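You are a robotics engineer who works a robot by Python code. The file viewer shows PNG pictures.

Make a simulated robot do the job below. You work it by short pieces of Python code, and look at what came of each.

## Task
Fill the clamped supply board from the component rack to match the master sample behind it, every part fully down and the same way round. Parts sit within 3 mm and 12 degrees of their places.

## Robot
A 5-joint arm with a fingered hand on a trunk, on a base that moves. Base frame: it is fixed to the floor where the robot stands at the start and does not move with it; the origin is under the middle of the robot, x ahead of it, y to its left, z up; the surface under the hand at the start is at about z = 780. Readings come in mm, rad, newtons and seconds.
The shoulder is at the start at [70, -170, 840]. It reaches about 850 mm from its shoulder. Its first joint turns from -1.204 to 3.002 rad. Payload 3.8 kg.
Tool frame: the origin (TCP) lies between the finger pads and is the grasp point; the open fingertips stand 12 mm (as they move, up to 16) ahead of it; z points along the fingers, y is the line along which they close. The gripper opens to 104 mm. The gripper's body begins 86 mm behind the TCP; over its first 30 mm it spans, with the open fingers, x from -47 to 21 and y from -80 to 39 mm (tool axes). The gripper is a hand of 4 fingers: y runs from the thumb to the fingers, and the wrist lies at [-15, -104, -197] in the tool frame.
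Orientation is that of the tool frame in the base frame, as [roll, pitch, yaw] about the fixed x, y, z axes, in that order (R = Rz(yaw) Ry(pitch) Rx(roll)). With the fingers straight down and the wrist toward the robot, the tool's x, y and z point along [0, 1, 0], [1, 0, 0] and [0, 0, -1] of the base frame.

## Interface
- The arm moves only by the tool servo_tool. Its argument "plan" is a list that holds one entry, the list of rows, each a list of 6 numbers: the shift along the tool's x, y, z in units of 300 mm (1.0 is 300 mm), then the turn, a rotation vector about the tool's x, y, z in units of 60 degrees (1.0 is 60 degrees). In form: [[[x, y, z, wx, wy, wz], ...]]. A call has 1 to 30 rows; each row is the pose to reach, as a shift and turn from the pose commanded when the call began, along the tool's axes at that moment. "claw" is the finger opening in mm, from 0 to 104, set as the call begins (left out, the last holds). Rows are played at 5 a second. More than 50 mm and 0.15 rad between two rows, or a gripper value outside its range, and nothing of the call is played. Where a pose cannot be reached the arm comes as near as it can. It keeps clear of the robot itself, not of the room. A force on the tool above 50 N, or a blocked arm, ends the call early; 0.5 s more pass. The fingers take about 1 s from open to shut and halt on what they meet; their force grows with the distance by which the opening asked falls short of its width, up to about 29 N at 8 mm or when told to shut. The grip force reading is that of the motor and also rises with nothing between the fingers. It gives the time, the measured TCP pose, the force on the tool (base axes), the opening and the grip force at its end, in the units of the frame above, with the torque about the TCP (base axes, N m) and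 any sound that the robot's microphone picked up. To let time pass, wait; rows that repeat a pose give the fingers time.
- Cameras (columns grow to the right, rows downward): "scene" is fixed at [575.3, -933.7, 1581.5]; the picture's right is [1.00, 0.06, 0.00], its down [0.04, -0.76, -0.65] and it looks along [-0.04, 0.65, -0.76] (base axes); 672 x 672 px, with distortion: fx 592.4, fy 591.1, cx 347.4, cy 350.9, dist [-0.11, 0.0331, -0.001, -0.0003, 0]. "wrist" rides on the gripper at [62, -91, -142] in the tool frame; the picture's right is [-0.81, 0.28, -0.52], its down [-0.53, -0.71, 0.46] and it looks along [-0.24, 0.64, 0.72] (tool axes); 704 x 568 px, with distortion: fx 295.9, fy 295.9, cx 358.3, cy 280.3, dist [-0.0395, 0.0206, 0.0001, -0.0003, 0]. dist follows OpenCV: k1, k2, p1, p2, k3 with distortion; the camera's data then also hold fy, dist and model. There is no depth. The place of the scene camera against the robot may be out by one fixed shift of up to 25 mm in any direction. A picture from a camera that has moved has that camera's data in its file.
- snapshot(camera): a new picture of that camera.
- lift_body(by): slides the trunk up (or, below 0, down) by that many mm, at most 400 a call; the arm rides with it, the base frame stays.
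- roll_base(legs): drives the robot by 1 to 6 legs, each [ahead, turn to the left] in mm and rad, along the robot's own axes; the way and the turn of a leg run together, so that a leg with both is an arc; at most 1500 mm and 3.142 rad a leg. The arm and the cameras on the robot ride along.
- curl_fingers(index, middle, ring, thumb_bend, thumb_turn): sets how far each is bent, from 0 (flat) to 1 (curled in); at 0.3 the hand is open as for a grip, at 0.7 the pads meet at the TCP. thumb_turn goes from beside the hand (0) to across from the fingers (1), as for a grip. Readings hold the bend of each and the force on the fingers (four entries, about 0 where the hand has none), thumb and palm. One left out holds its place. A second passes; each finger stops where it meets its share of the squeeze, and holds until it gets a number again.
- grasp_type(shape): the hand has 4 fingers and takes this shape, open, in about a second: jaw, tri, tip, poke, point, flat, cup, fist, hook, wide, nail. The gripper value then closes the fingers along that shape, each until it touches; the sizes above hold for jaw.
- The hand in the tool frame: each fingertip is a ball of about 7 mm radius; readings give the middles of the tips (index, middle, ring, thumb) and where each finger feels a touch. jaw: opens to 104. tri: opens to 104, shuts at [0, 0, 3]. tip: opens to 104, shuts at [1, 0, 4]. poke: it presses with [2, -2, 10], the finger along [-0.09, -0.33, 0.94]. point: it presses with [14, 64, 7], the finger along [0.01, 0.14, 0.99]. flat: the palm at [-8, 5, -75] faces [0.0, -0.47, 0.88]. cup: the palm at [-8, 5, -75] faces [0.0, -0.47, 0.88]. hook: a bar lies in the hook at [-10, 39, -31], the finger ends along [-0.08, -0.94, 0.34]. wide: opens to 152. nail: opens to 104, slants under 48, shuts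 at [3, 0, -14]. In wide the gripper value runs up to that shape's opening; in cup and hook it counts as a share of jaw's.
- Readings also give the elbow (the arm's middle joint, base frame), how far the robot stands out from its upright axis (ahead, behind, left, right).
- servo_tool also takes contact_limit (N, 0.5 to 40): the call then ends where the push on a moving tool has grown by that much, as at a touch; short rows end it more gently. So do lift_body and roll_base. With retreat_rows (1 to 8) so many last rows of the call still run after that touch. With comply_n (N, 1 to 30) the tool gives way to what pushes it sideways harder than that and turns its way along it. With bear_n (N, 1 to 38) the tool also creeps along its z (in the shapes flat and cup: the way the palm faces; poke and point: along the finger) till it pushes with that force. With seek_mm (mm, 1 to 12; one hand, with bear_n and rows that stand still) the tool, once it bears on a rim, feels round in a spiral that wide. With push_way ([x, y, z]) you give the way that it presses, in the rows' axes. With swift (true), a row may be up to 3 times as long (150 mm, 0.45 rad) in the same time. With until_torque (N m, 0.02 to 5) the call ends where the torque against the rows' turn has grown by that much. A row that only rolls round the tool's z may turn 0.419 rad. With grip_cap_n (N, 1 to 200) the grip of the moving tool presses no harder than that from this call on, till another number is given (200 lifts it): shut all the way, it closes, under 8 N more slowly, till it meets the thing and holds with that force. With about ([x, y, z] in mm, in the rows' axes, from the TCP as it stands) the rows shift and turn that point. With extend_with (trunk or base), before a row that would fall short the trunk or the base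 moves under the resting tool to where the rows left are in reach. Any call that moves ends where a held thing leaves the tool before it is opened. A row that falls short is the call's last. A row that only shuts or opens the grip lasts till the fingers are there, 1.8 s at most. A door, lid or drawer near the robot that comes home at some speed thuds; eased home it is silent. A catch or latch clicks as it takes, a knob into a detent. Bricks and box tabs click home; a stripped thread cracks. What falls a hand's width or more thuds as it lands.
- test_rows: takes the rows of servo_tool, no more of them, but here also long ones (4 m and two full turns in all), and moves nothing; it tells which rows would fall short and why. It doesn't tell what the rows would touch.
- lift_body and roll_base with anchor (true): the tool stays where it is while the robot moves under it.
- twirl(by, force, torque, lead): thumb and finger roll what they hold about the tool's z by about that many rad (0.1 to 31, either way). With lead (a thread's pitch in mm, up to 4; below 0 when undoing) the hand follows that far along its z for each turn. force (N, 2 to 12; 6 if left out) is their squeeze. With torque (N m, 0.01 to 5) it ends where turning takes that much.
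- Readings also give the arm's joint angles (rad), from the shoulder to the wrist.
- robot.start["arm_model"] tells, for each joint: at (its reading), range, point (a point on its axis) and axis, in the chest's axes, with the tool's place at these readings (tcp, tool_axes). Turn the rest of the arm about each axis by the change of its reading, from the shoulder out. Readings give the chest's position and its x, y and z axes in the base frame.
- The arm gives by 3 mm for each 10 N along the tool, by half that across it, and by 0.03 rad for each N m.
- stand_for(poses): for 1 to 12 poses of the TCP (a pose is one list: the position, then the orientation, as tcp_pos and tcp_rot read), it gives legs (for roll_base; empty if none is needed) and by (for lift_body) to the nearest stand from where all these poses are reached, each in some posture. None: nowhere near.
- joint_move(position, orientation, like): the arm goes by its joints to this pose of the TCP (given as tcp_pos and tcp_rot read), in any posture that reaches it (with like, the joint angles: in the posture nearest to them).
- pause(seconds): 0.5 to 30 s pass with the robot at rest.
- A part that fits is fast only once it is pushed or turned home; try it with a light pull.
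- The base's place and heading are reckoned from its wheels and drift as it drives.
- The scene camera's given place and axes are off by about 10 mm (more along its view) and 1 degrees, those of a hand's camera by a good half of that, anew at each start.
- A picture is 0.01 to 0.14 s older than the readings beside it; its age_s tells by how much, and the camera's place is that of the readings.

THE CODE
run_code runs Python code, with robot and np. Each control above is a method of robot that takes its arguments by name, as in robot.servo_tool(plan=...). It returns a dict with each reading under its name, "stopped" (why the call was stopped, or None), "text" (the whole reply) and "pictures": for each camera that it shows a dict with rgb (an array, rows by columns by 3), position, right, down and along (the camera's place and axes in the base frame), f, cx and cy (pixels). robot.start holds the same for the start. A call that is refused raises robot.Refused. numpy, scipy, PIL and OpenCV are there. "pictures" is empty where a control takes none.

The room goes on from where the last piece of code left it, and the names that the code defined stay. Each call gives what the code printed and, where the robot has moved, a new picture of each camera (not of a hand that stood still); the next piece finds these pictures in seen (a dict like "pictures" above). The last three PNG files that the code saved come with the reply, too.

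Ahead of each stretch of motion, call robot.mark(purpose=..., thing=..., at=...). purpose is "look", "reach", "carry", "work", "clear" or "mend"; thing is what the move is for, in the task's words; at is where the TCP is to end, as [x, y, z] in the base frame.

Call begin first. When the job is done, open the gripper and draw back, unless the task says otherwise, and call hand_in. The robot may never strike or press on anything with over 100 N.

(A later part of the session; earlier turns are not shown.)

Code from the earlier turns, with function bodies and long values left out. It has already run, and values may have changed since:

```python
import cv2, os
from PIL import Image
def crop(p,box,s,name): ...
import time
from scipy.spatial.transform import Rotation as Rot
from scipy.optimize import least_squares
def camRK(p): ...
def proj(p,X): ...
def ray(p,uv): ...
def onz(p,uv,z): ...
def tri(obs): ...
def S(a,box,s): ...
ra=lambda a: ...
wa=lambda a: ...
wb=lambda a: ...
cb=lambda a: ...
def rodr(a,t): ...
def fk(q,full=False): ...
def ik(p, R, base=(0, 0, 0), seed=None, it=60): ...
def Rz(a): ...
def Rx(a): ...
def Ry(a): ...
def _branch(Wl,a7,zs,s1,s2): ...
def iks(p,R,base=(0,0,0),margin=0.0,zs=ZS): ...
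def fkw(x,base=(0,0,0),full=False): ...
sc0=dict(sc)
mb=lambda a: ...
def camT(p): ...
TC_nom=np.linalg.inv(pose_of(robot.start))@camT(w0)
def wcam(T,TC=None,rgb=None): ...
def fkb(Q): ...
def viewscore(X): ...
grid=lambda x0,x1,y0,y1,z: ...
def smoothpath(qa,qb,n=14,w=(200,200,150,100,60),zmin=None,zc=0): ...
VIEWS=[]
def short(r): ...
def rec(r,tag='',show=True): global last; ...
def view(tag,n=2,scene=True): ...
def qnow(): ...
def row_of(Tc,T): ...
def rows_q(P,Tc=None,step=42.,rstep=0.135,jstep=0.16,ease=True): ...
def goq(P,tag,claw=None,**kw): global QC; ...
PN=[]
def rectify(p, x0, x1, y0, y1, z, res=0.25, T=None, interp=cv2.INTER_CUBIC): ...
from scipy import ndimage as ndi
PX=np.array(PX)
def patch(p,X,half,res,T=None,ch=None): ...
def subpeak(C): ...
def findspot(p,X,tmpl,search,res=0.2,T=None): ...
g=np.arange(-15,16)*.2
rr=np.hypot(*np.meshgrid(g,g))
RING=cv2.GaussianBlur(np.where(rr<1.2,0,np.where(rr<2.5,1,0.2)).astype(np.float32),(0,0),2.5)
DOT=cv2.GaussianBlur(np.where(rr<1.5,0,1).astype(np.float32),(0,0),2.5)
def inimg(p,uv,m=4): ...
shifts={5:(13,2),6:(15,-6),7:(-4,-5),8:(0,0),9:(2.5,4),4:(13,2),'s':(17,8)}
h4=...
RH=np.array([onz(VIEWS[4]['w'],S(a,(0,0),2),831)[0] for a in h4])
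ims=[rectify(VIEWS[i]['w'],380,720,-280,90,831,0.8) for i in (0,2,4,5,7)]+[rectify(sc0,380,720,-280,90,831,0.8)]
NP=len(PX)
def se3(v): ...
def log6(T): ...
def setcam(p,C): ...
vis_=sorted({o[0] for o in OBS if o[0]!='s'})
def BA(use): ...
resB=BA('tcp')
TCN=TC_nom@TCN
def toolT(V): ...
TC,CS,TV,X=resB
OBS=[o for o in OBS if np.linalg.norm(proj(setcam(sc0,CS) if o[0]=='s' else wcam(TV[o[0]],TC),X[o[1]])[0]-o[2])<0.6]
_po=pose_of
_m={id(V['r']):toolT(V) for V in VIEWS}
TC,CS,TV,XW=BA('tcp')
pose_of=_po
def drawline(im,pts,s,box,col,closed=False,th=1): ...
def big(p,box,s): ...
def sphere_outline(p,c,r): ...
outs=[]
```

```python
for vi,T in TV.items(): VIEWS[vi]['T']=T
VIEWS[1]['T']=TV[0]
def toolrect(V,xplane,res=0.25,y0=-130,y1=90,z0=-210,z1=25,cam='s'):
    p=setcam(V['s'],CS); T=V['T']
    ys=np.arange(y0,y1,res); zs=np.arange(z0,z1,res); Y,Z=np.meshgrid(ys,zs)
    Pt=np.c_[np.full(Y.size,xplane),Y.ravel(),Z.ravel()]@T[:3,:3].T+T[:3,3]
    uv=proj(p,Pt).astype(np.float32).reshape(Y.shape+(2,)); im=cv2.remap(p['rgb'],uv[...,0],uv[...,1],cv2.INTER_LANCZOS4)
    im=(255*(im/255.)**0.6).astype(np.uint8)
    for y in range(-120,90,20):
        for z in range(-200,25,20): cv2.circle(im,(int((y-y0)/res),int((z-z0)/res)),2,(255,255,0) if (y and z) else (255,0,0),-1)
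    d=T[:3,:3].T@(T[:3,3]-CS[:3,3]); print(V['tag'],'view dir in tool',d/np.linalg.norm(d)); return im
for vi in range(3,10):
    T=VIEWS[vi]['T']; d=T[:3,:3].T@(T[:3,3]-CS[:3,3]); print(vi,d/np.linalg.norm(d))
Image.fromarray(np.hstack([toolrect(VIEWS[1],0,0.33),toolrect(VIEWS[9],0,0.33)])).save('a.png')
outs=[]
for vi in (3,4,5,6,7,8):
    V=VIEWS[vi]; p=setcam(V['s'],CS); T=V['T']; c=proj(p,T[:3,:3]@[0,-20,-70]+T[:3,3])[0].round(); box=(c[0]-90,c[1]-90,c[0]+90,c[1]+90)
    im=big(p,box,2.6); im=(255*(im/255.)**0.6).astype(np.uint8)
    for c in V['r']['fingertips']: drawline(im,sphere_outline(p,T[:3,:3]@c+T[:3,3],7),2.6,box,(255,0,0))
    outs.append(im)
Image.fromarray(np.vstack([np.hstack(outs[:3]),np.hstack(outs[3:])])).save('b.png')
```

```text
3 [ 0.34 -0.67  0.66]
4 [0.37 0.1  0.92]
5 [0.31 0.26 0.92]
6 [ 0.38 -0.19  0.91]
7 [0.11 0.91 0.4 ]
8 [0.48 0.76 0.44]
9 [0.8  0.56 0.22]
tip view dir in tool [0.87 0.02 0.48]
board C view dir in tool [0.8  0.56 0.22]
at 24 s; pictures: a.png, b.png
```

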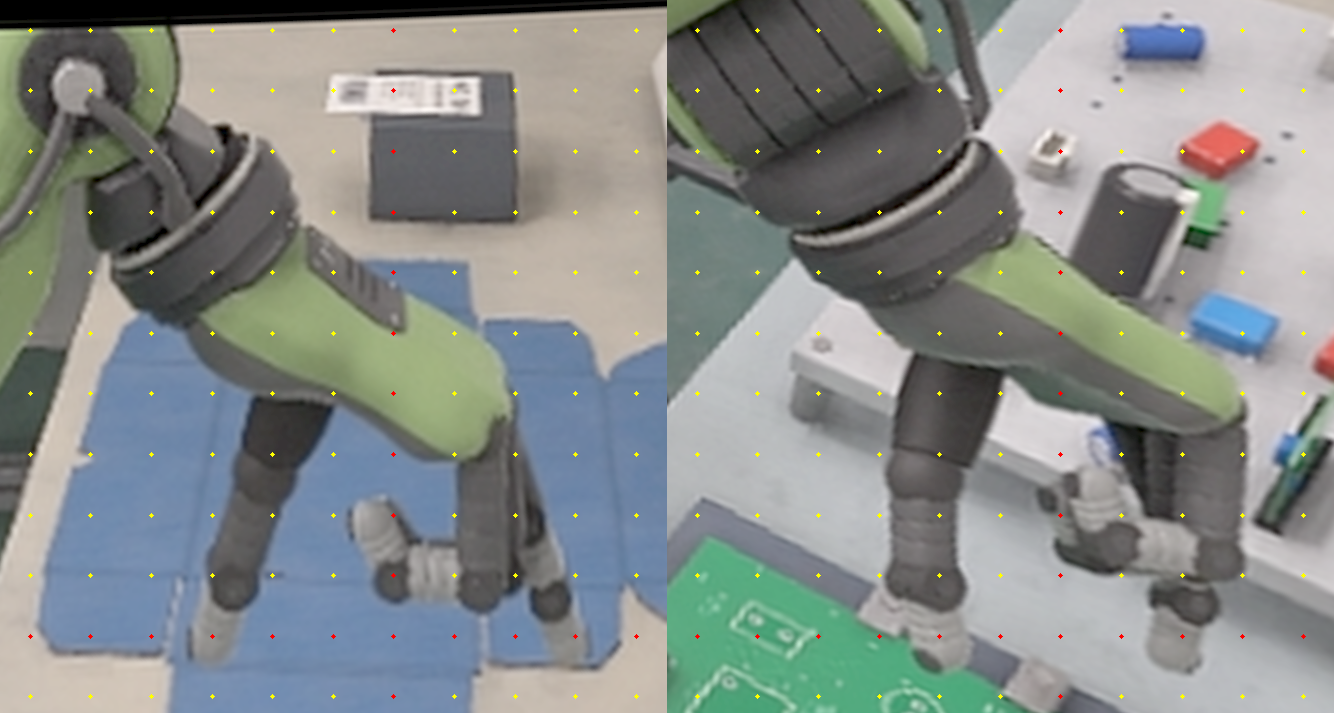

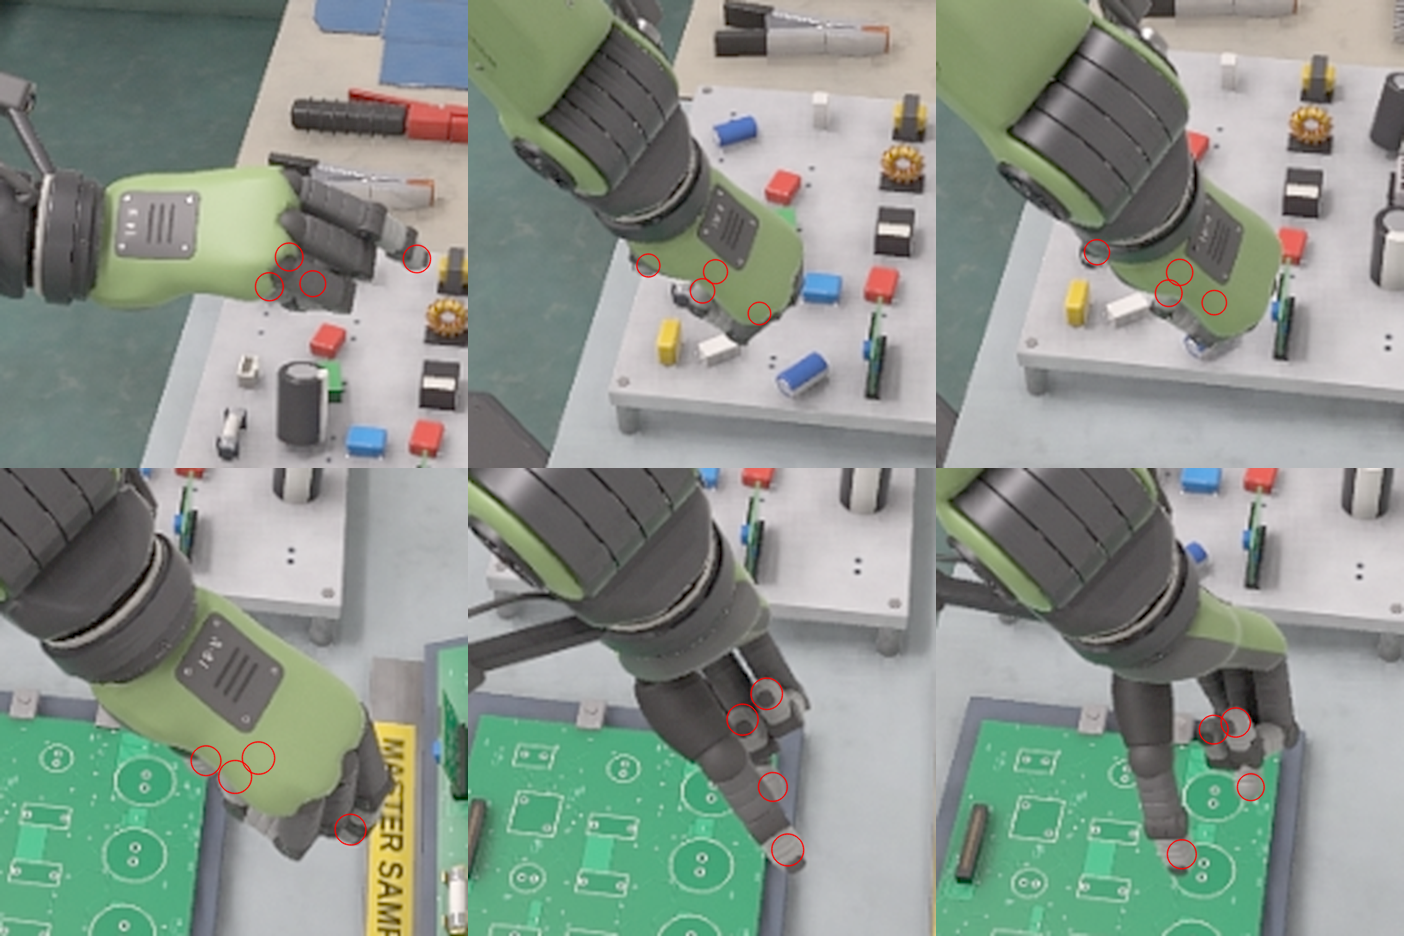

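```python
OBS.append((7,PN.index(('term',1)),proj(VIEWS[7]['w'],findspot(VIEWS[7]['w'],onz(VIEWS[7]['w'],(36,128),802)[0],RING,2)[0])[0]))
XW[PN.index(('term',1))]=onz(wcam(TV[7],TC),OBS[-1][2],XW[0,2])[0]
ZB=XW[0,2]; ZR=XW[-1,2]
def W(vi): V=VIEWS[vi]; return wcam(V['T'],TC,V['w']['rgb'])
def SC(vi): return setcam(VIEWS[vi]['s'],CS)
ci=[i for i,n in enumerate(PN) if n[0].startswith('cap')]
a=np.polyfit(XW[ci,1],XW[ci,0],1)[0]; yawB=-np.degrees(np.arctan(a)); print(yawB)
TB=np.eye(4); TB[:3,:3]=Rz(yawB); TB[:3,3]=[480,-510,ZB]
def tf(T,X): return np.array(X,float)@T[:3,:3].T+T[:3,3]
inv=np.linalg.inv
PB=tf(inv(TB),XW[:NP]); HOLES={}
for n,x in zip(PN,PB): HOLES.setdefault(n[0],[]).append(x[:2])
for k in HOLES: HOLES[k]=np.array(HOLES[k]); print(k,HOLES[k].round(2).tolist(),HOLES[k].mean(0))
handpoly=np.array([(704,195),(660,220),(600,200),(470,178),(440,180),(420,200),(395,225),(365,265),(358,290),(375,295),(385,290),(378,350),(345,362),(318,372),(305,440),(330,452),(380,412),(420,398),(487,338),(520,385),(588,432),(600,470),(640,535),(675,568),(704,568)],np.int32)
HM=np.ones((568,704),np.uint8); cv2.fillPoly(HM,[handpoly],0); HM=cv2.erode(HM,np.ones((7,7),np.uint8),borderValue=0,borderType=cv2.BORDER_CONSTANT)
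def rect2(p,T,x0,x1,y0,y1,res,z=0,mask=None):
    ys=np.arange(y1,y0,-res); xs=np.arange(x1,x0,-res); Y,X=np.meshgrid(ys,xs)
    P=tf(T,np.c_[X.ravel(),Y.ravel(),np.full(X.size,z)]); uv=proj(p,P).astype(np.float32); R,K,c,d=camRK(p); dist=np.linalg.norm(P-c,axis=1); dep=(P-c)@R[2]; uv[dep<0.45*dist]=-100
    uv=uv.reshape(X.shape+(2,)); im=cv2.remap(p['rgb'],uv[...,0],uv[...,1],cv2.INTER_CUBIC)
    m=cv2.remap(np.ones(p['rgb'].shape[:2],np.uint8) if mask is None else mask,uv[...,0],uv[...,1],cv2.INTER_NEAREST)
    w=(np.abs((c-T[:3,3])@T[:3,2])/np.maximum(dep,1)**3).reshape(X.shape)*m*1e5
    return im,w
BX=(-105,105,-165,165); BRES=0.25
acc=0;ws=0
for vi in (5,6,7,8,9):
    im,w=rect2(W(vi),TB,*BX,BRES,mask=HM); w=(w*np.minimum(1,cv2.distanceTransform((w>0).astype(np.uint8),cv2.DIST_L2,3)/40))**2; acc=acc+im*w[...,None]; ws=ws+w
BTEX=(acc/np.maximum(ws,1e-9)[...,None]).astype(np.uint8)
im=BTEX.copy()
for x in range(-100,101,20): cv2.putText(im,str(x),(0,int((105-x)/BRES)+4),0,0.45,(255,255,0),1); cv2.line(im,(40,int((105-x)/BRES)),(50,int((105-x)/BRES)),(255,255,0))
for y in range(-160,161,20): cv2.putText(im,str(y),(int((165-y)/BRES)-12,14),0,0.45,(255,255,0),1); cv2.line(im,(int((165-y)/BRES),18),(int((165-y)/BRES),28),(255,255,0))
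Image.fromarray(im).save('a.png')
Image.fromarray(big(W(6),(25,95,360,335),4.2)).save('b.png')
Image.fromarray(big(W(5),(385,0,704,215),4.4)).save('c.png')
```

```text
-3.1961249311634523
conn [[-60.36, 122.06], [-48.34, 122.08]] [-54.35 122.07]
xfmr [[-54.34, 88.07], [-36.33, 70.04]] [-45.34  79.05]
blueB [[-45.07, 34.06], [-37.57, 34.07]] [-41.32  34.06]
relay [[-41.31, -5.0], [-49.33, -27.01], [-33.31, -27.01]] [-41.32 -19.67]
whiteB [[-41.31, -58.34], [-41.32, -65.8]] [-41.31 -62.07]
term [[-45.3, -114.18], [-65.32, -114.14]] [ -55.31 -114.16]
blueC [[2.7, 122.86], [2.67, 115.36]] [  2.68 119.11]
red1 [[-8.53, 76.08], [14.01, 76.1]] [ 2.74 76.09]
bluef [[-8.47, 36.07], [14.07, 36.08]] [ 2.8  36.07]
red2 [[-8.5, -4.03], [14.05, -3.95]] [ 2.77 -3.99]
whiteC [[-1.01, -41.05], [6.44, -41.06]] [  2.72 -41.06]
toroid [[-9.3, -81.11], [14.72, -81.13]] [  2.71 -81.12]
yellow [[-8.42, -120.19], [14.09, -120.11]] [   2.83 -120.15]
cap1 [[58.77, 114.12], [58.77, 104.11]] [ 58.77 109.12]
cap2 [[58.8, 61.12], [58.76, 51.15]] [58.78 56.14]
cap3 [[58.78, 8.04], [58.77, -1.99]] [58.77  3.03]
cap4 [[58.76, -45.05], [58.79, -55.02]] [ 58.77 -50.04]
heat [[52.34, -93.64], [65.83, -106.2], [52.32, -118.66]] [  56.83 -106.17]
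at 24 s; pictures: a.png, b.png, c.png
```

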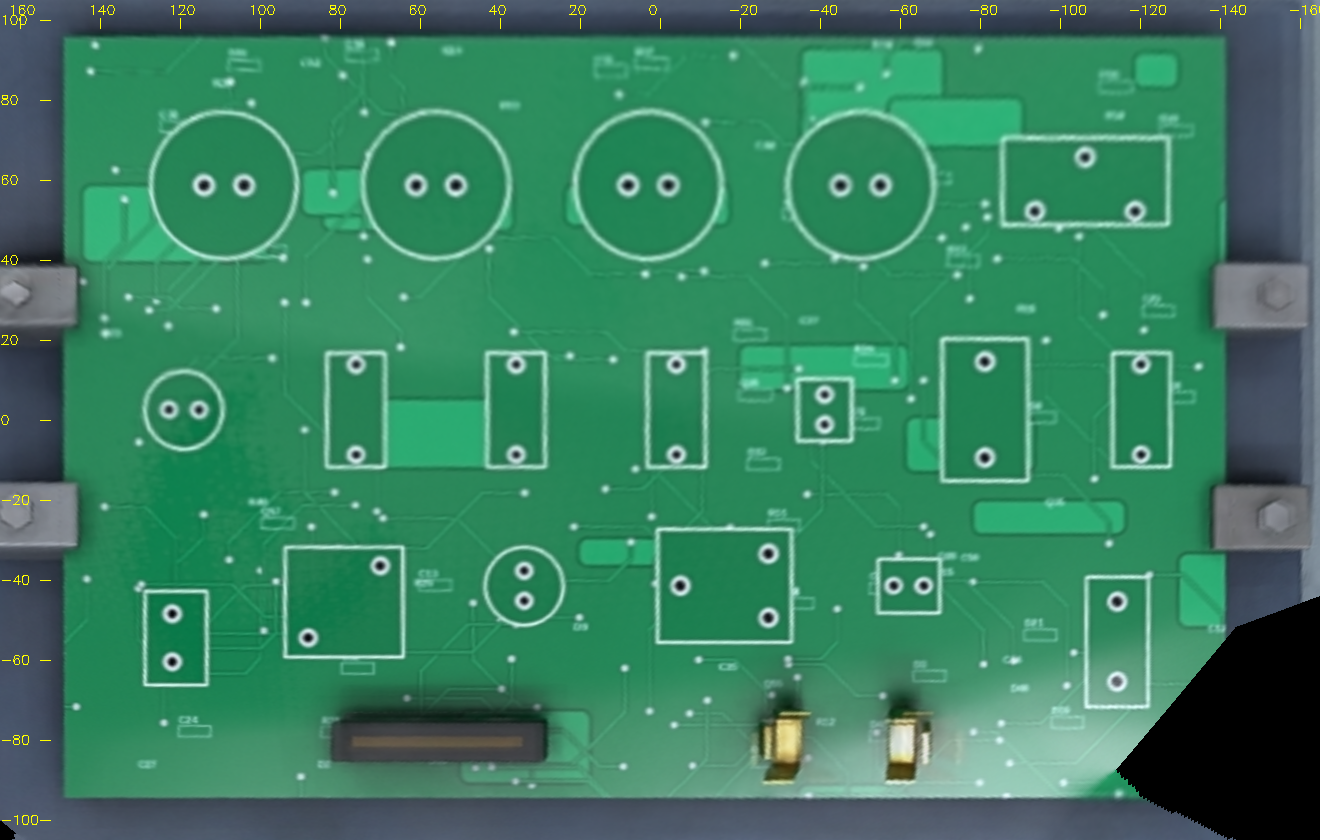

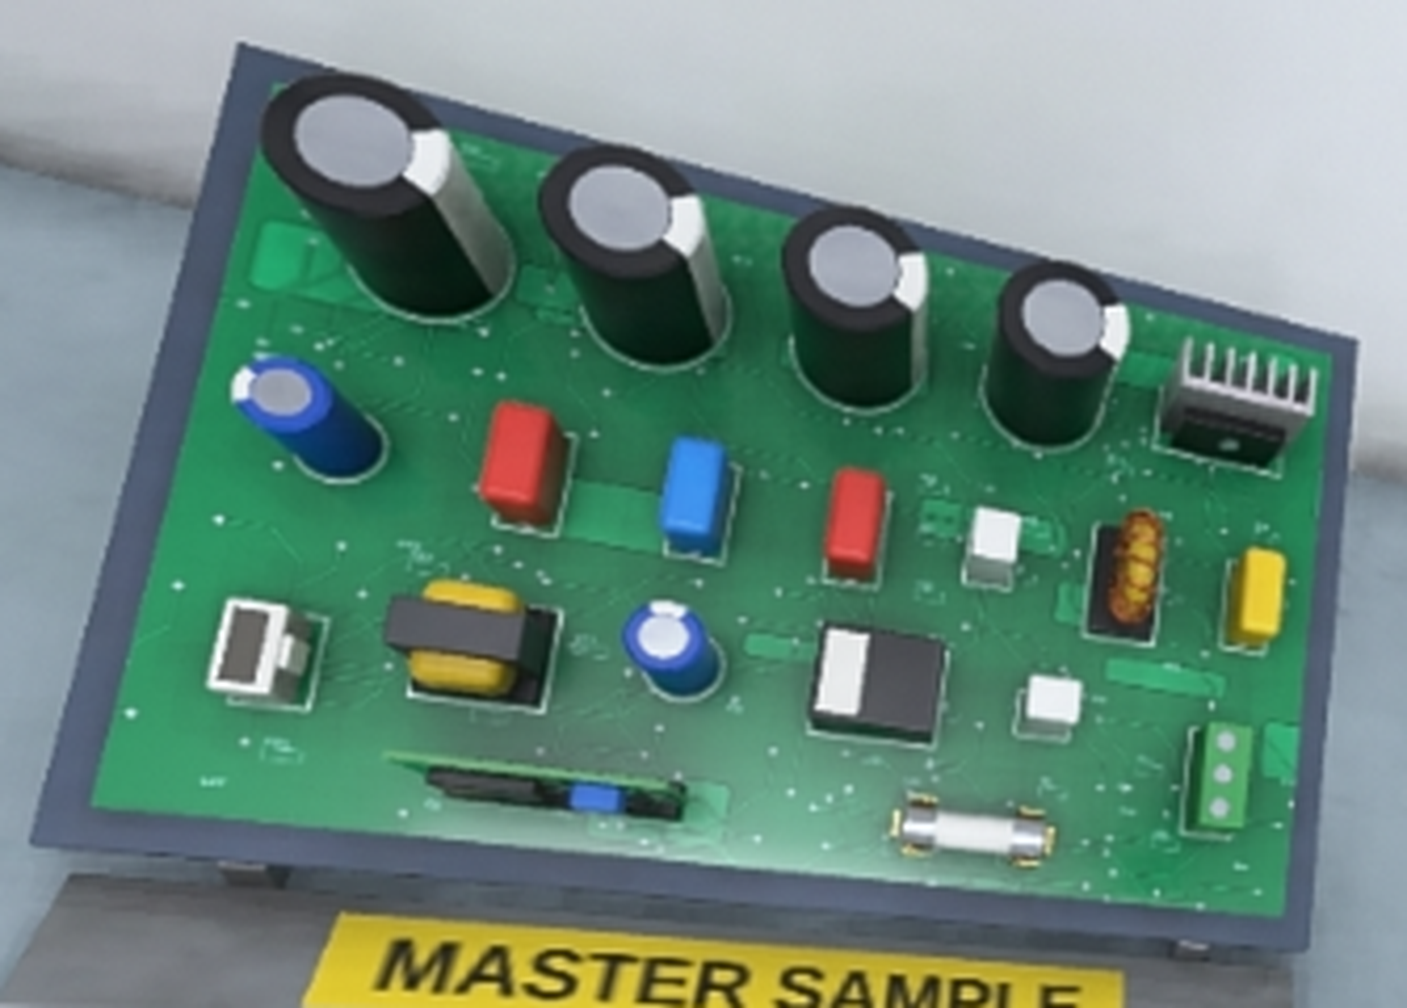

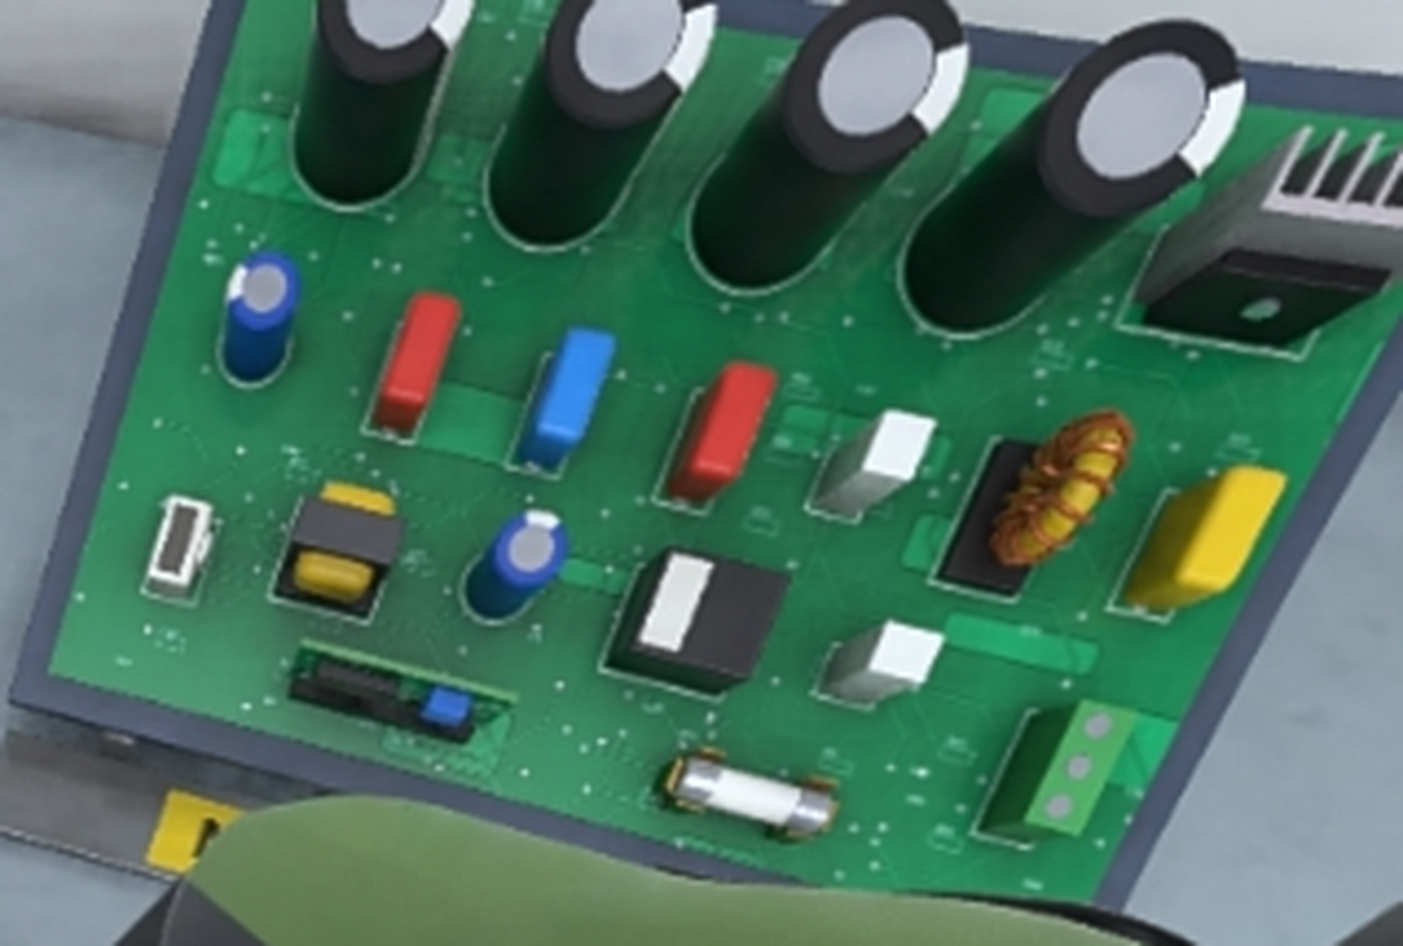

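```python
def hp(g,s=10): g=g.astype(np.float32); return g-cv2.GaussianBlur(g,(0,0),s)
BG=hp(BTEX[...,0])
def tex2xy(uv,X4,res): uv=np.atleast_2d(uv); return np.c_[X4[1]-uv[:,1]*res,X4[3]-uv[:,0]*res]
def xy2tex(xy,X4,res): xy=np.atleast_2d(xy); return np.c_[(X4[3]-xy[:,1])/res,(X4[1]-xy[:,0])/res]
m=np.zeros(BG.shape,np.uint8)
def fillxy(m,x0,x1,y0,y1,val,X4=BX,res=BRES):
    (u0,v0),(u1,v1)=xy2tex([(x1,y1),(x0,y0)],X4,res).astype(int); m[max(v0,0):v1,max(u0,0):u1]=val
fillxy(m,-90,92,-137,145,1); fillxy(m,-95,-68,22,88,0); fillxy(m,-95,-66,-75,-18,0); fillxy(m,18,44,-150,-133,0); fillxy(m,-37,-11,-150,-133,0); fillxy(m,18,44,140,150,0); fillxy(m,-37,-11,140,150,0); fillxy(m,-95,-72,-150,-108,0)
kp=cv2.goodFeaturesToTrack(cv2.GaussianBlur(BG,(0,0),1.5),400,0.02,18,mask=m,blockSize=11).reshape(-1,2).astype(int); print(len(kp))
BOARD=dict(G=BG,X4=BX,res=BRES,kp=kp,h=14)
def plane_match(p,T,M,search,mask=None,thr=0.7,occ=None):
    im,w=rect2(p,T,*M['X4'],M['res'],mask=mask); G=hp(im[...,0]); h=M['h']; s=int(search/M['res']); out=[]
    X=np.c_[tex2xy(M['kp'],M['X4'],M['res']),np.zeros(len(M['kp']))]
    vis=np.ones(len(X),bool) if occ is None else occ(p,tf(T,X))
    G=cv2.copyMakeBorder(G,s+h,s+h,s+h,s+h,cv2.BORDER_CONSTANT,value=0); w=ndi.minimum_filter(w,2*h)
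    for (u,v),x,ok in zip(M['kp'],X,vis):
        if w[v,u]<=0 or not ok: continue
        t=M['G'][v-h:v+h+1,u-h:u+h+1]
        if t.shape!=(2*h+1,2*h+1): continue
        C=cv2.matchTemplate(G[v:v+2*(s+h)+1,u:u+2*(s+h)+1],t,cv2.TM_CCOEFF_NORMED); d,sc_=subpeak(C)
        if d is None or sc_<thr: continue
        out.append((x,proj(p,tf(T,x-np.r_[d*M['res'],0]))[0],sc_))
    return out
def fit_plane_pose(views,T,M,searches=(5,2,1.2),occ=None,thr=0.7):
    for se in searches:
        ms=[plane_match(p,T,M,se,mk,thr,occ) for p,mk in views]
        def f(v): return np.concatenate([(proj(p,tf(T@se3(v),[m_[0] for m_ in mm]))-[m_[1] for m_ in mm]).ravel() for (p,mk),mm in zip(views,ms) if mm])
        s=least_squares(f,np.zeros(6),loss='cauchy',f_scale=0.25*max(1,se/1.5),x_scale=[1,1,1,.01,.01,.01]); T=T@se3(s.x)
        print(se,[len(m_) for m_ in ms],'med',np.median(np.abs(s.fun)).round(3),'inl',(np.abs(s.fun)<.4).mean().round(2))
    return T
# master: initial from the PCB corners in view 6
cor=np.array([(95.8,149,0),(95.8,-141.3,0),(-94.3,-141.3,0),(-94.3,149,0)]); uvs=[S(a,(25,95),4.2) for a in[(273,85),(1331,355),(1283,915),(93,805)]]
TM=np.eye(4); TM[:3,:3]=Rz(-4)@Ry(-27); TM[:3,3]=[805,-440,845]
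s=least_squares(lambda v:(proj(W(6),tf(TM@se3(v),cor))-uvs).ravel(),np.zeros(6)); TM=TM@se3(s.x); print(s.fun)
TM=fit_plane_pose([(W(i),HM) for i in (4,5,6)],TM,BOARD)
print(TM,Rot.from_matrix(TM[:3,:3]).as_euler('xyz',degrees=True))
for vi in (5,6,7,8,9):
    T=fit_plane_pose([(W(vi),HM)],TB,BOARD,(1.5,)); d=log6(inv(TB)@T); print(vi,d[:3],np.degrees(d[3:]))
```

```text
262
[ 0.21 -0.13 -0.13 -0.14 -0.06  0.02 -0.05  0.2 ]
5 [131, 143, 147] med 0.094 inl 0.93
2 [124, 141, 144] med 0.088 inl 0.98
1.2 [124, 140, 142] med 0.087 inl 0.98
[[   0.9     0.06   -0.42  806.01]
 [  -0.05    1.      0.02 -447.85]
 [   0.42   -0.      0.91  848.12]
 [   0.      0.      0.      1.  ]] [ -0.08 -25.09  -3.18]
1.5 [83] med 0.049 inl 1.0
5 [0.04 0.11 0.2 ] [ 0.06  0.03 -0.01]
1.5 [123] med 0.035 inl 1.0
6 [ 0.04  0.02 -0.04] [-0.06  0.01  0.  ]
1.5 [262] med 0.035 inl 1.0
7 [ 0.01 -0.01 -0.03] [0.02 0.04 0.  ]
1.5 [253] med 0.028 inl 1.0
8 [ 0.   -0.01 -0.02] [-0.01  0.05  0.  ]
1.5 [231] med 0.03 inl 1.0
9 [-0.01  0.01 -0.03] [-0.01  0.03 -0.  ]
at 24 s; pictures: none, as the robot has not moved
```

```python
def Box(x0,x1,y0,y1,z0,z1,r=0,edge=True): return dict(t='box',c=np.array([x0+x1,y0+y1,z0+z1])/2,h=np.array([x1-x0,y1-y0,z1-z0])/2,r=r,edge=edge)
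def Cyl(c,ax,R,L,r=0,edge=True): return dict(t='cyl',c=np.array(c,float),ax=ax,R=R,L=L,r=r,edge=edge)
def Seg(a,b,n,k=8): 
    a=np.array(a,float);b=np.array(b,float); s=np.linspace(.12,.88,k)[:,None]
    return dict(t='line',P=a+s*(b-a),D=np.tile((b-a)/np.linalg.norm(b-a),(k,1)),n=np.array(n,float),edge=True)
def Circ(c,R,k=20):
    t=np.linspace(0,2*np.pi,k,endpoint=False); return dict(t='line',P=np.array(c)+R*np.c_[np.cos(t),np.sin(t),0*t],D=np.c_[-np.sin(t),np.cos(t),0*t],n=np.array([0,0,1.]),edge=True)
def sdf(prims,X):
    d=np.full(X.shape[:-1],1e4)
    for p in prims:
        if p['t']=='box': q=np.abs(X-p['c'])-(p['h']-p['r'])
        elif p['t']=='cyl':
            Y=X-p['c']; a=Y[...,p['ax']]; q=np.stack([np.sqrt(np.maximum((Y*Y).sum(-1)-a*a,0))-(p['R']-p['r']),np.abs(a)-(p['L']-p['r'])],-1)
        else: continue
        d=np.minimum(d,np.linalg.norm(np.maximum(q,0),axis=-1)+np.minimum(q.max(-1),0)-p['r'])
    return d
def _edgepts(P,n1,n2,r,cam):
    v=cam-P; v/=np.linalg.norm(v,axis=1,keepdims=True); a=(v*n1).sum(1); b=(v*n2).sum(1)
    sil=a*b<0; n=np.where(sil[:,None],n1*np.abs(b)[:,None]+n2*np.abs(a)[:,None],n1+n2); n/=np.linalg.norm(n,axis=1,keepdims=True)
    w=np.where(sil,1.,np.where((a>0.12)&(b>0.12),1. if r<0.6 else 0.25,0.))
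    return P+r*n,w
E3=np.eye(3)
def edges(prims,cam):
    Ps=[];Ds=[];Ws=[]
    for p in prims:
        if not p['edge']: continue
        if p['t']=='line':
            v=cam-p['P']; Ps.append(p['P']);Ds.append(p['D']);Ws.append(((v@p['n'])/np.linalg.norm(v,axis=1)>0.2)*1.)
        elif p['t']=='box':
            hi=p['h']-p['r']; k=7; s=np.linspace(-.8,.8,k); P=[];N1=[];N2=[];D=[];L=[]
            for a in range(3):
                b,c=(a+1)%3,(a+2)%3
                for sb in(-1,1):
                    for sc_ in(-1,1):
                        P.append(p['c']+s[:,None]*hi[a]*E3[a]+sb*hi[b]*E3[b]+sc_*hi[c]*E3[c]); N1+= [sb*E3[b]]*k; N2+=[sc_*E3[c]]*k; D+=[E3[a]]*k; L+=[min(1,p['h'][a]/7)]*k
            Q_,w=_edgepts(np.vstack(P),np.array(N1),np.array(N2),p['r'],cam); Ps.append(Q_);Ds.append(np.array(D));Ws.append(w*np.array(L))
        else:
            a=E3[p['ax']];b=E3[(p['ax']+1)%3];c=E3[(p['ax']+2)%3]; t=np.linspace(0,2*np.pi,28,endpoint=False)[:,None]; rad=np.cos(t)*b+np.sin(t)*c; tg=-np.sin(t)*b+np.cos(t)*c
            for sg in(-1,1):
                Q_,w=_edgepts(p['c']+sg*(p['L']-p['r'])*a+(p['R']-p['r'])*rad,rad,np.tile(sg*a,(28,1)),p['r'],cam); Ps.append(Q_);Ds.append(tg);Ws.append(w)
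            v=cam-p['c']; v=v-(v@a)*a; dd=np.linalg.norm(v); v/=dd; u=np.cross(a,v); cs=min(p['R']/dd,1); s=np.linspace(-.85,.85,12)[:,None]
            for sg in(-1,1):
                Ps.append(p['c']+p['R']*(cs*v+sg*np.sqrt(1-cs*cs)*u)+s*(p['L']-p['r'])*a); Ds.append(np.tile(a,(12,1))); Ws.append(np.ones(12)*(cs<0.9))
    return np.vstack(Ps),np.vstack(Ds),np.concatenate(Ws)
def rayblocked(objs,X,cam,tmax=110,eps=-0.25,t0=0.8):
    v=cam-X; v/=np.linalg.norm(v,axis=1,keepdims=True); ts=np.r_[np.arange(t0,12,1.),np.arange(12,tmax,2.5)]; Y=X[:,None]+ts[None,:,None]*v[:,None]; b=np.zeros(len(X),bool)
    for prims,T in objs:
        if np.linalg.norm(Y.reshape(-1,3)[::7]-T[:3,3],axis=1).min()>70: continue
        b|=sdf(prims,tf(inv(T),Y)).min(1)<eps
    return b
def visedges(p,prims,T,others=(),mask=None,occ=None):
    cam=np.array(p['position'],float); P,D,w=edges(prims,tf(inv(T),cam)); X=tf(T,P); w=w.copy(); I=np.nonzero(w>0)[0]
    w[I[rayblocked([(prims,T)],X[I],cam)]]=0
    I=np.nonzero(w>0)[0]
    if len(others) and len(I): w[I[rayblocked(others,X[I],cam,eps=1.0,t0=2.5)]]=0
    uv=proj(p,X); H,Wd=p['rgb'].shape[:2]; ins=(uv[:,0]>3)&(uv[:,0]<Wd-4)&(uv[:,1]>3)&(uv[:,1]<H-4)&((X-cam)@p['along']>0.45*np.linalg.norm(X-cam,axis=1)); w[~ins]=0
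    if mask is not None: w[ins]*=mask[uv[ins,1].astype(int),uv[ins,0].astype(int)]
    if occ is not None: w*=occ(p,X)
    t=proj(p,X+0.5*D@T[:3,:3].T)-uv; tl=np.linalg.norm(t,axis=1); w[tl<0.3*0.5*p['f']/np.linalg.norm(X-cam,axis=1)]=0; t/=np.maximum(tl,1e-9)[:,None]
    return uv,np.c_[-t[:,1],t[:,0]],w
def searchedge(p,uv,n,rng_):
    s=np.arange(-rng_-.75,rng_+.76,.25); U=(uv[:,None]+s[None,:,None]*n[:,None]); t=np.c_[n[:,1],-n[:,0]]; img=p['rgb'].astype(np.float32)
    pr=sum(cv2.remap(img,(U[...,0]+k*t[:,:1]).astype(np.float32),(U[...,1]+k*t[:,1:]).astype(np.float32),cv2.INTER_CUBIC) for k in(-.8,0,.8))/3
    g=np.linalg.norm(pr[:,4:]-pr[:,:-4],axis=2); s=s[2:-2]
    pk=(g[:,1:-1]>=g[:,:-2])&(g[:,1:-1]>g[:,2:]); sc_=np.where(pk,g[:,1:-1]**.7*np.exp(-.5*(s[1:-1]/(.6*rng_))**2),0); j=sc_.argmax(1)+1; i=np.arange(len(uv))
    den=g[i,j-1]-2*g[i,j]+g[i,j+1]; off=s[j]+.25*np.where(den<0,.5*(g[i,j-1]-g[i,j+1])/np.minimum(den,-1e-6),0)
    return off,np.where(sc_.max(1)>0,np.clip((g[i,j]-6)/25,0,1),0)
def fitmodel(make,x0,sig,obs,rngs=(4,3,2,1.5,1.2),verbose=True,extra=None):
    # make(x)->(prims,[T per obs]); obs: list of dict(p,others,mask,occ,w)
    x=np.array(x0,float); x0=x.copy(); sig=np.array(sig,float)
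    for rg in rngs:
        prims,Ts=make(x); dat=[]
        for o,T in zip(obs,Ts):
            uv,n,w=visedges(o['p'],prims,T,o.get('others',()),o.get('mask'),o.get('occ')); I=np.nonzero(w>0)[0]
            if len(I)==0: dat.append(None); continue
            off,q=searchedge(o['p'],uv[I],n[I],rg*o.get('rs',1)); k=q>0; I=I[k]
            dat.append((I,uv[I]+off[k,None]*n[I],n[I],np.sqrt(w[I]*q[k])*o.get('w',1)) if len(I) else None)
        def res(x):
            prims,Ts=make(x); r=[]
            for o,T,d in zip(obs,Ts,dat):
                if d is None: continue
                P=edges(prims,tf(inv(T),o['p']['position']))[0][d[0]]; r.append(((proj(o['p'],tf(T,P))-d[1])*d[2]).sum(1))
            return np.concatenate(r)
        wv=np.concatenate([d[3] for d in dat if d is not None]); r0=res(x)
        J=np.array([(res(x+np.eye(len(x))[k]*sig[k]*.01)-r0)/(.01*sig[k]) for k in range(len(x))]).T
        if extra is not None:
            e0=extra(x); Je=np.array([(extra(x+np.eye(len(x))[k]*sig[k]*.01)-e0)/(.01*sig[k]) for k in range(len(x))]).T
        dx=np.zeros(len(x)); cs=max(.3,rg/4)
        for it in range(12):
            r=r0+J@dx; ww=wv**2/(1+(r/(cs if it>2 else 3*cs))**2)/0.5**2
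            H=J.T@(J*ww[:,None])+np.diag(1/sig**2); b=J.T@(ww*r0)+(x-x0)/sig**2
            if extra is not None: H=H+Je.T@Je; b=b+Je.T@e0
            dx=-np.linalg.solve(H,b)
        x=x+dx
    r=r0+J@dx; sd=np.sqrt(np.diag(inv(H)))
    if verbose: print('   n',[0 if d is None else len(d[0]) for d in dat],'med px %.2f inl %.2f'%(np.median(np.abs(r)),(np.abs(r)<.6).mean()))
    return x,sd,float((wv*(np.abs(r)<.5)).sum())
def overlay(p,prims,T,size=340,span=None,others=(),mask=None,occ=None,gam=0.75,pts=None):
    uv,n,w=visedges(p,prims,T,others,mask,occ); allp=proj(p,tf(T,edges(prims,tf(inv(T),p['position']))[0]))
    c=(allp.min(0)+allp.max(0))/2; h=int((allp.max(0)-allp.min(0)).max()*.5+8) if span is None else span
    box=(int(c[0])-h,int(c[1])-h,int(c[0])+h,int(c[1])+h); s=size/(2*h)
    im=np.array(Image.fromarray(p['rgb']).crop(box).resize((size,size),Image.LANCZOS)); im=(255*(im/255.)**gam).astype(np.uint8)
    for u in uv[w>0]:
        q=((u+.5-box[:2])*s-.5)*16; cv2.circle(im,(int(q[0]),int(q[1])),20,(255,0,255),-1,cv2.LINE_AA,4)
    if pts is not None:
        for u in proj(p,pts):
            q=((u+.5-box[:2])*s-.5)*16; cv2.circle(im,(int(q[0]),int(q[1])),32,(0,255,255),-1,cv2.LINE_AA,4)
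    return im
def tile(ims,n,name):
    ims=list(ims)
    while len(ims)%n: ims.append(np.zeros_like(ims[0]))
    Image.fromarray(np.vstack([np.hstack(ims[i:i+n]) for i in range(0,len(ims),n)])).save(name)
def m_cap(R,H,Rd,sw,r,pr=0.4):
    xs=np.sqrt((R+pr)**2-sw**2)
    return [Cyl((0,0,H/2),2,R,H/2,r),Circ((0,0,H+.2),Rd),Seg((xs,sw,1),(xs,sw,H-1),(xs/R,sw/R,0),12),Seg((xs,-sw,1),(xs,-sw,H-1),(xs/R,-sw/R,0),12),Seg((Rd+1,sw*(Rd+1)/R,H+.2),(R-1.5,sw*(R-1.5)/R,H+.2),(0,0,1),4),Seg((Rd+1,-sw*(Rd+1)/R,H+.2),(R-1.5,-sw*(R-1.5)/R,H+.2),(0,0,1),4)]
MK={'big':(lambda d:m_cap(*d,1.5),[17.5,50,11,7]),'blue':(lambda d:m_cap(*d,1.0,.2),[8.2,31,5,3]),
'film':(lambda d:[Box(-d[0],d[0],-d[1],d[1],d[3],d[2],1.8)],[13,6,22,0.5]),'white':(lambda d:[Box(-d[0],d[0],-d[1],d[1],0,d[2],0.5)],[6.5,5.5,26]),
'relay':(lambda d:[Box(-d[0],d[0],-d[1],d[1],0,d[2],0.5),Seg((-10,d[3],d[2]),(10,d[3],d[2]),(0,0,1))],[12.8,15.5,25,3]),
'term':(lambda d:[Box(-d[0],d[0],-d[1],d[1],0,d[2],0.3)]+[Circ((x,0,d[2]),d[3],10) for x in(-10,0,10)],[15,6.5,22,2.7]),
'conn':(lambda d:[Box(-d[0],d[0],-d[1],d[1],0,d[2],0.3),Box(-d[3],d[3],-d[4],-d[1],d[5],d[6])],[10.5,5.5,17,4,8,6,15]),
'xfmr':(lambda d:[Box(-d[0],d[0],-d[1],d[1],0,d[2]),Box(-d[3],d[3],-d[4],d[4],d[2],d[5],.3),Box(-d[6],d[6],-d[7],d[7],d[8],d[9],3)],[12.5,13.5,4,5,13.5,30,12.5,9.5,9,25]),
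'toroid':(lambda d:[Box(-d[0],d[0],-d[1],d[1],0,d[2]),Cyl((0,0,d[3]),1,d[4],d[5],4.8)],[16.5,9.5,4,20,16,5.5]),
'heat':(lambda d:[Box(d[0],d[1],-d[2],d[2],0,d[3]),Box(d[4],d[0],-d[5],d[5],d[6],d[7])],[-4.5,9.5,19.5,42,-9.5,14,1,26]),
'card':(lambda d:[Box(d[0],d[1],-d[2],d[2],d[3],d[4]),Box(-7,d[0],-15,-6,17,27,edge=False),Box(-4,d[0],0,21,15,25,edge=False)],[-.8,.8,28,8,40]),
'fuse':(lambda d:[Cyl((0,0,d[0]),1,d[1],d[2],.5),Seg((-3,d[3],d[0]+4),(3,d[3],d[0]+4),(0,0,1),4),Seg((-3,-d[3],d[0]+4),(3,-d[3],d[0]+4),(0,0,1),4)],[9,5,19,9.5])}
DIM={k:np.array(v[1],float) for k,v in MK.items()}
def MOD(k): return MK[k][0](DIM[k])
def Txy(x,y,yaw=0,z=0): T=np.eye(4); T[:3,:3]=Rz(yaw); T[:3,3]=[x,y,z]; return T
hc=lambda k:HOLES[k].mean(0)
SLOT={'conn':('conn',Txy(*hc('conn'))),'xfmr':('xfmr',Txy(*hc('xfmr'))),'blueB':('blue',Txy(*hc('blueB'))),'relay':('relay',Txy(-41.32,-16)),'whiteB':('white',Txy(*hc('whiteB'),90)),'term':('term',Txy(*hc('term'))),
'blueC':('blue',Txy(*hc('blueC'),90)),'red1':('film',Txy(*hc('red1'))),'bluef':('film',Txy(*hc('bluef'))),'red2':('film',Txy(*hc('red2'))),'whiteC':('white',Txy(*hc('whiteC'))),'toroid':('toroid',Txy(*hc('toroid'))),'yellow':('film',Txy(*hc('yellow'))),
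**{'cap%d'%i:('big',Txy(*hc('cap%d'%i),-90)) for i in(1,2,3,4)},'heat':('heat',Txy(59.8,-106.17)),'card':('card',Txy(-81.3,55)),'fuse':('fuse',Txy(-81.3,-46))}
sc0c=setcam(sc0,CS)
MV=[(W(4),HM),(W(5),HM),(W(6),HM),(sc0c,None)]
def mothers(k): return [(MOD(t),TM@T) for kk,(t,T) in SLOT.items() if kk!=k and np.linalg.norm(T[:3,3]-SLOT[k][1][:3,3])<70]
rep={'big':'cap2','blue':'blueB','film':'red2','white':'whiteC','relay':'relay','term':'term','conn':'conn','xfmr':'xfmr','toroid':'toroid','heat':'heat','card':'card','fuse':'fuse'}
t=time.time()
def showmaster(types,name,size=230):
    tile([overlay(p,MOD(k),TM@SLOT[rep[k]][1],size,others=mothers(rep[k]),mask=m_) for p,m_ in MV for k in types],len(types),name)
showmaster(list(MK)[:6],'a.png'); showmaster(list(MK)[6:],'b.png'); print(time.time()-t)
```

```text
1.9389312267303467
at 24 s; pictures: a.png, b.png
```

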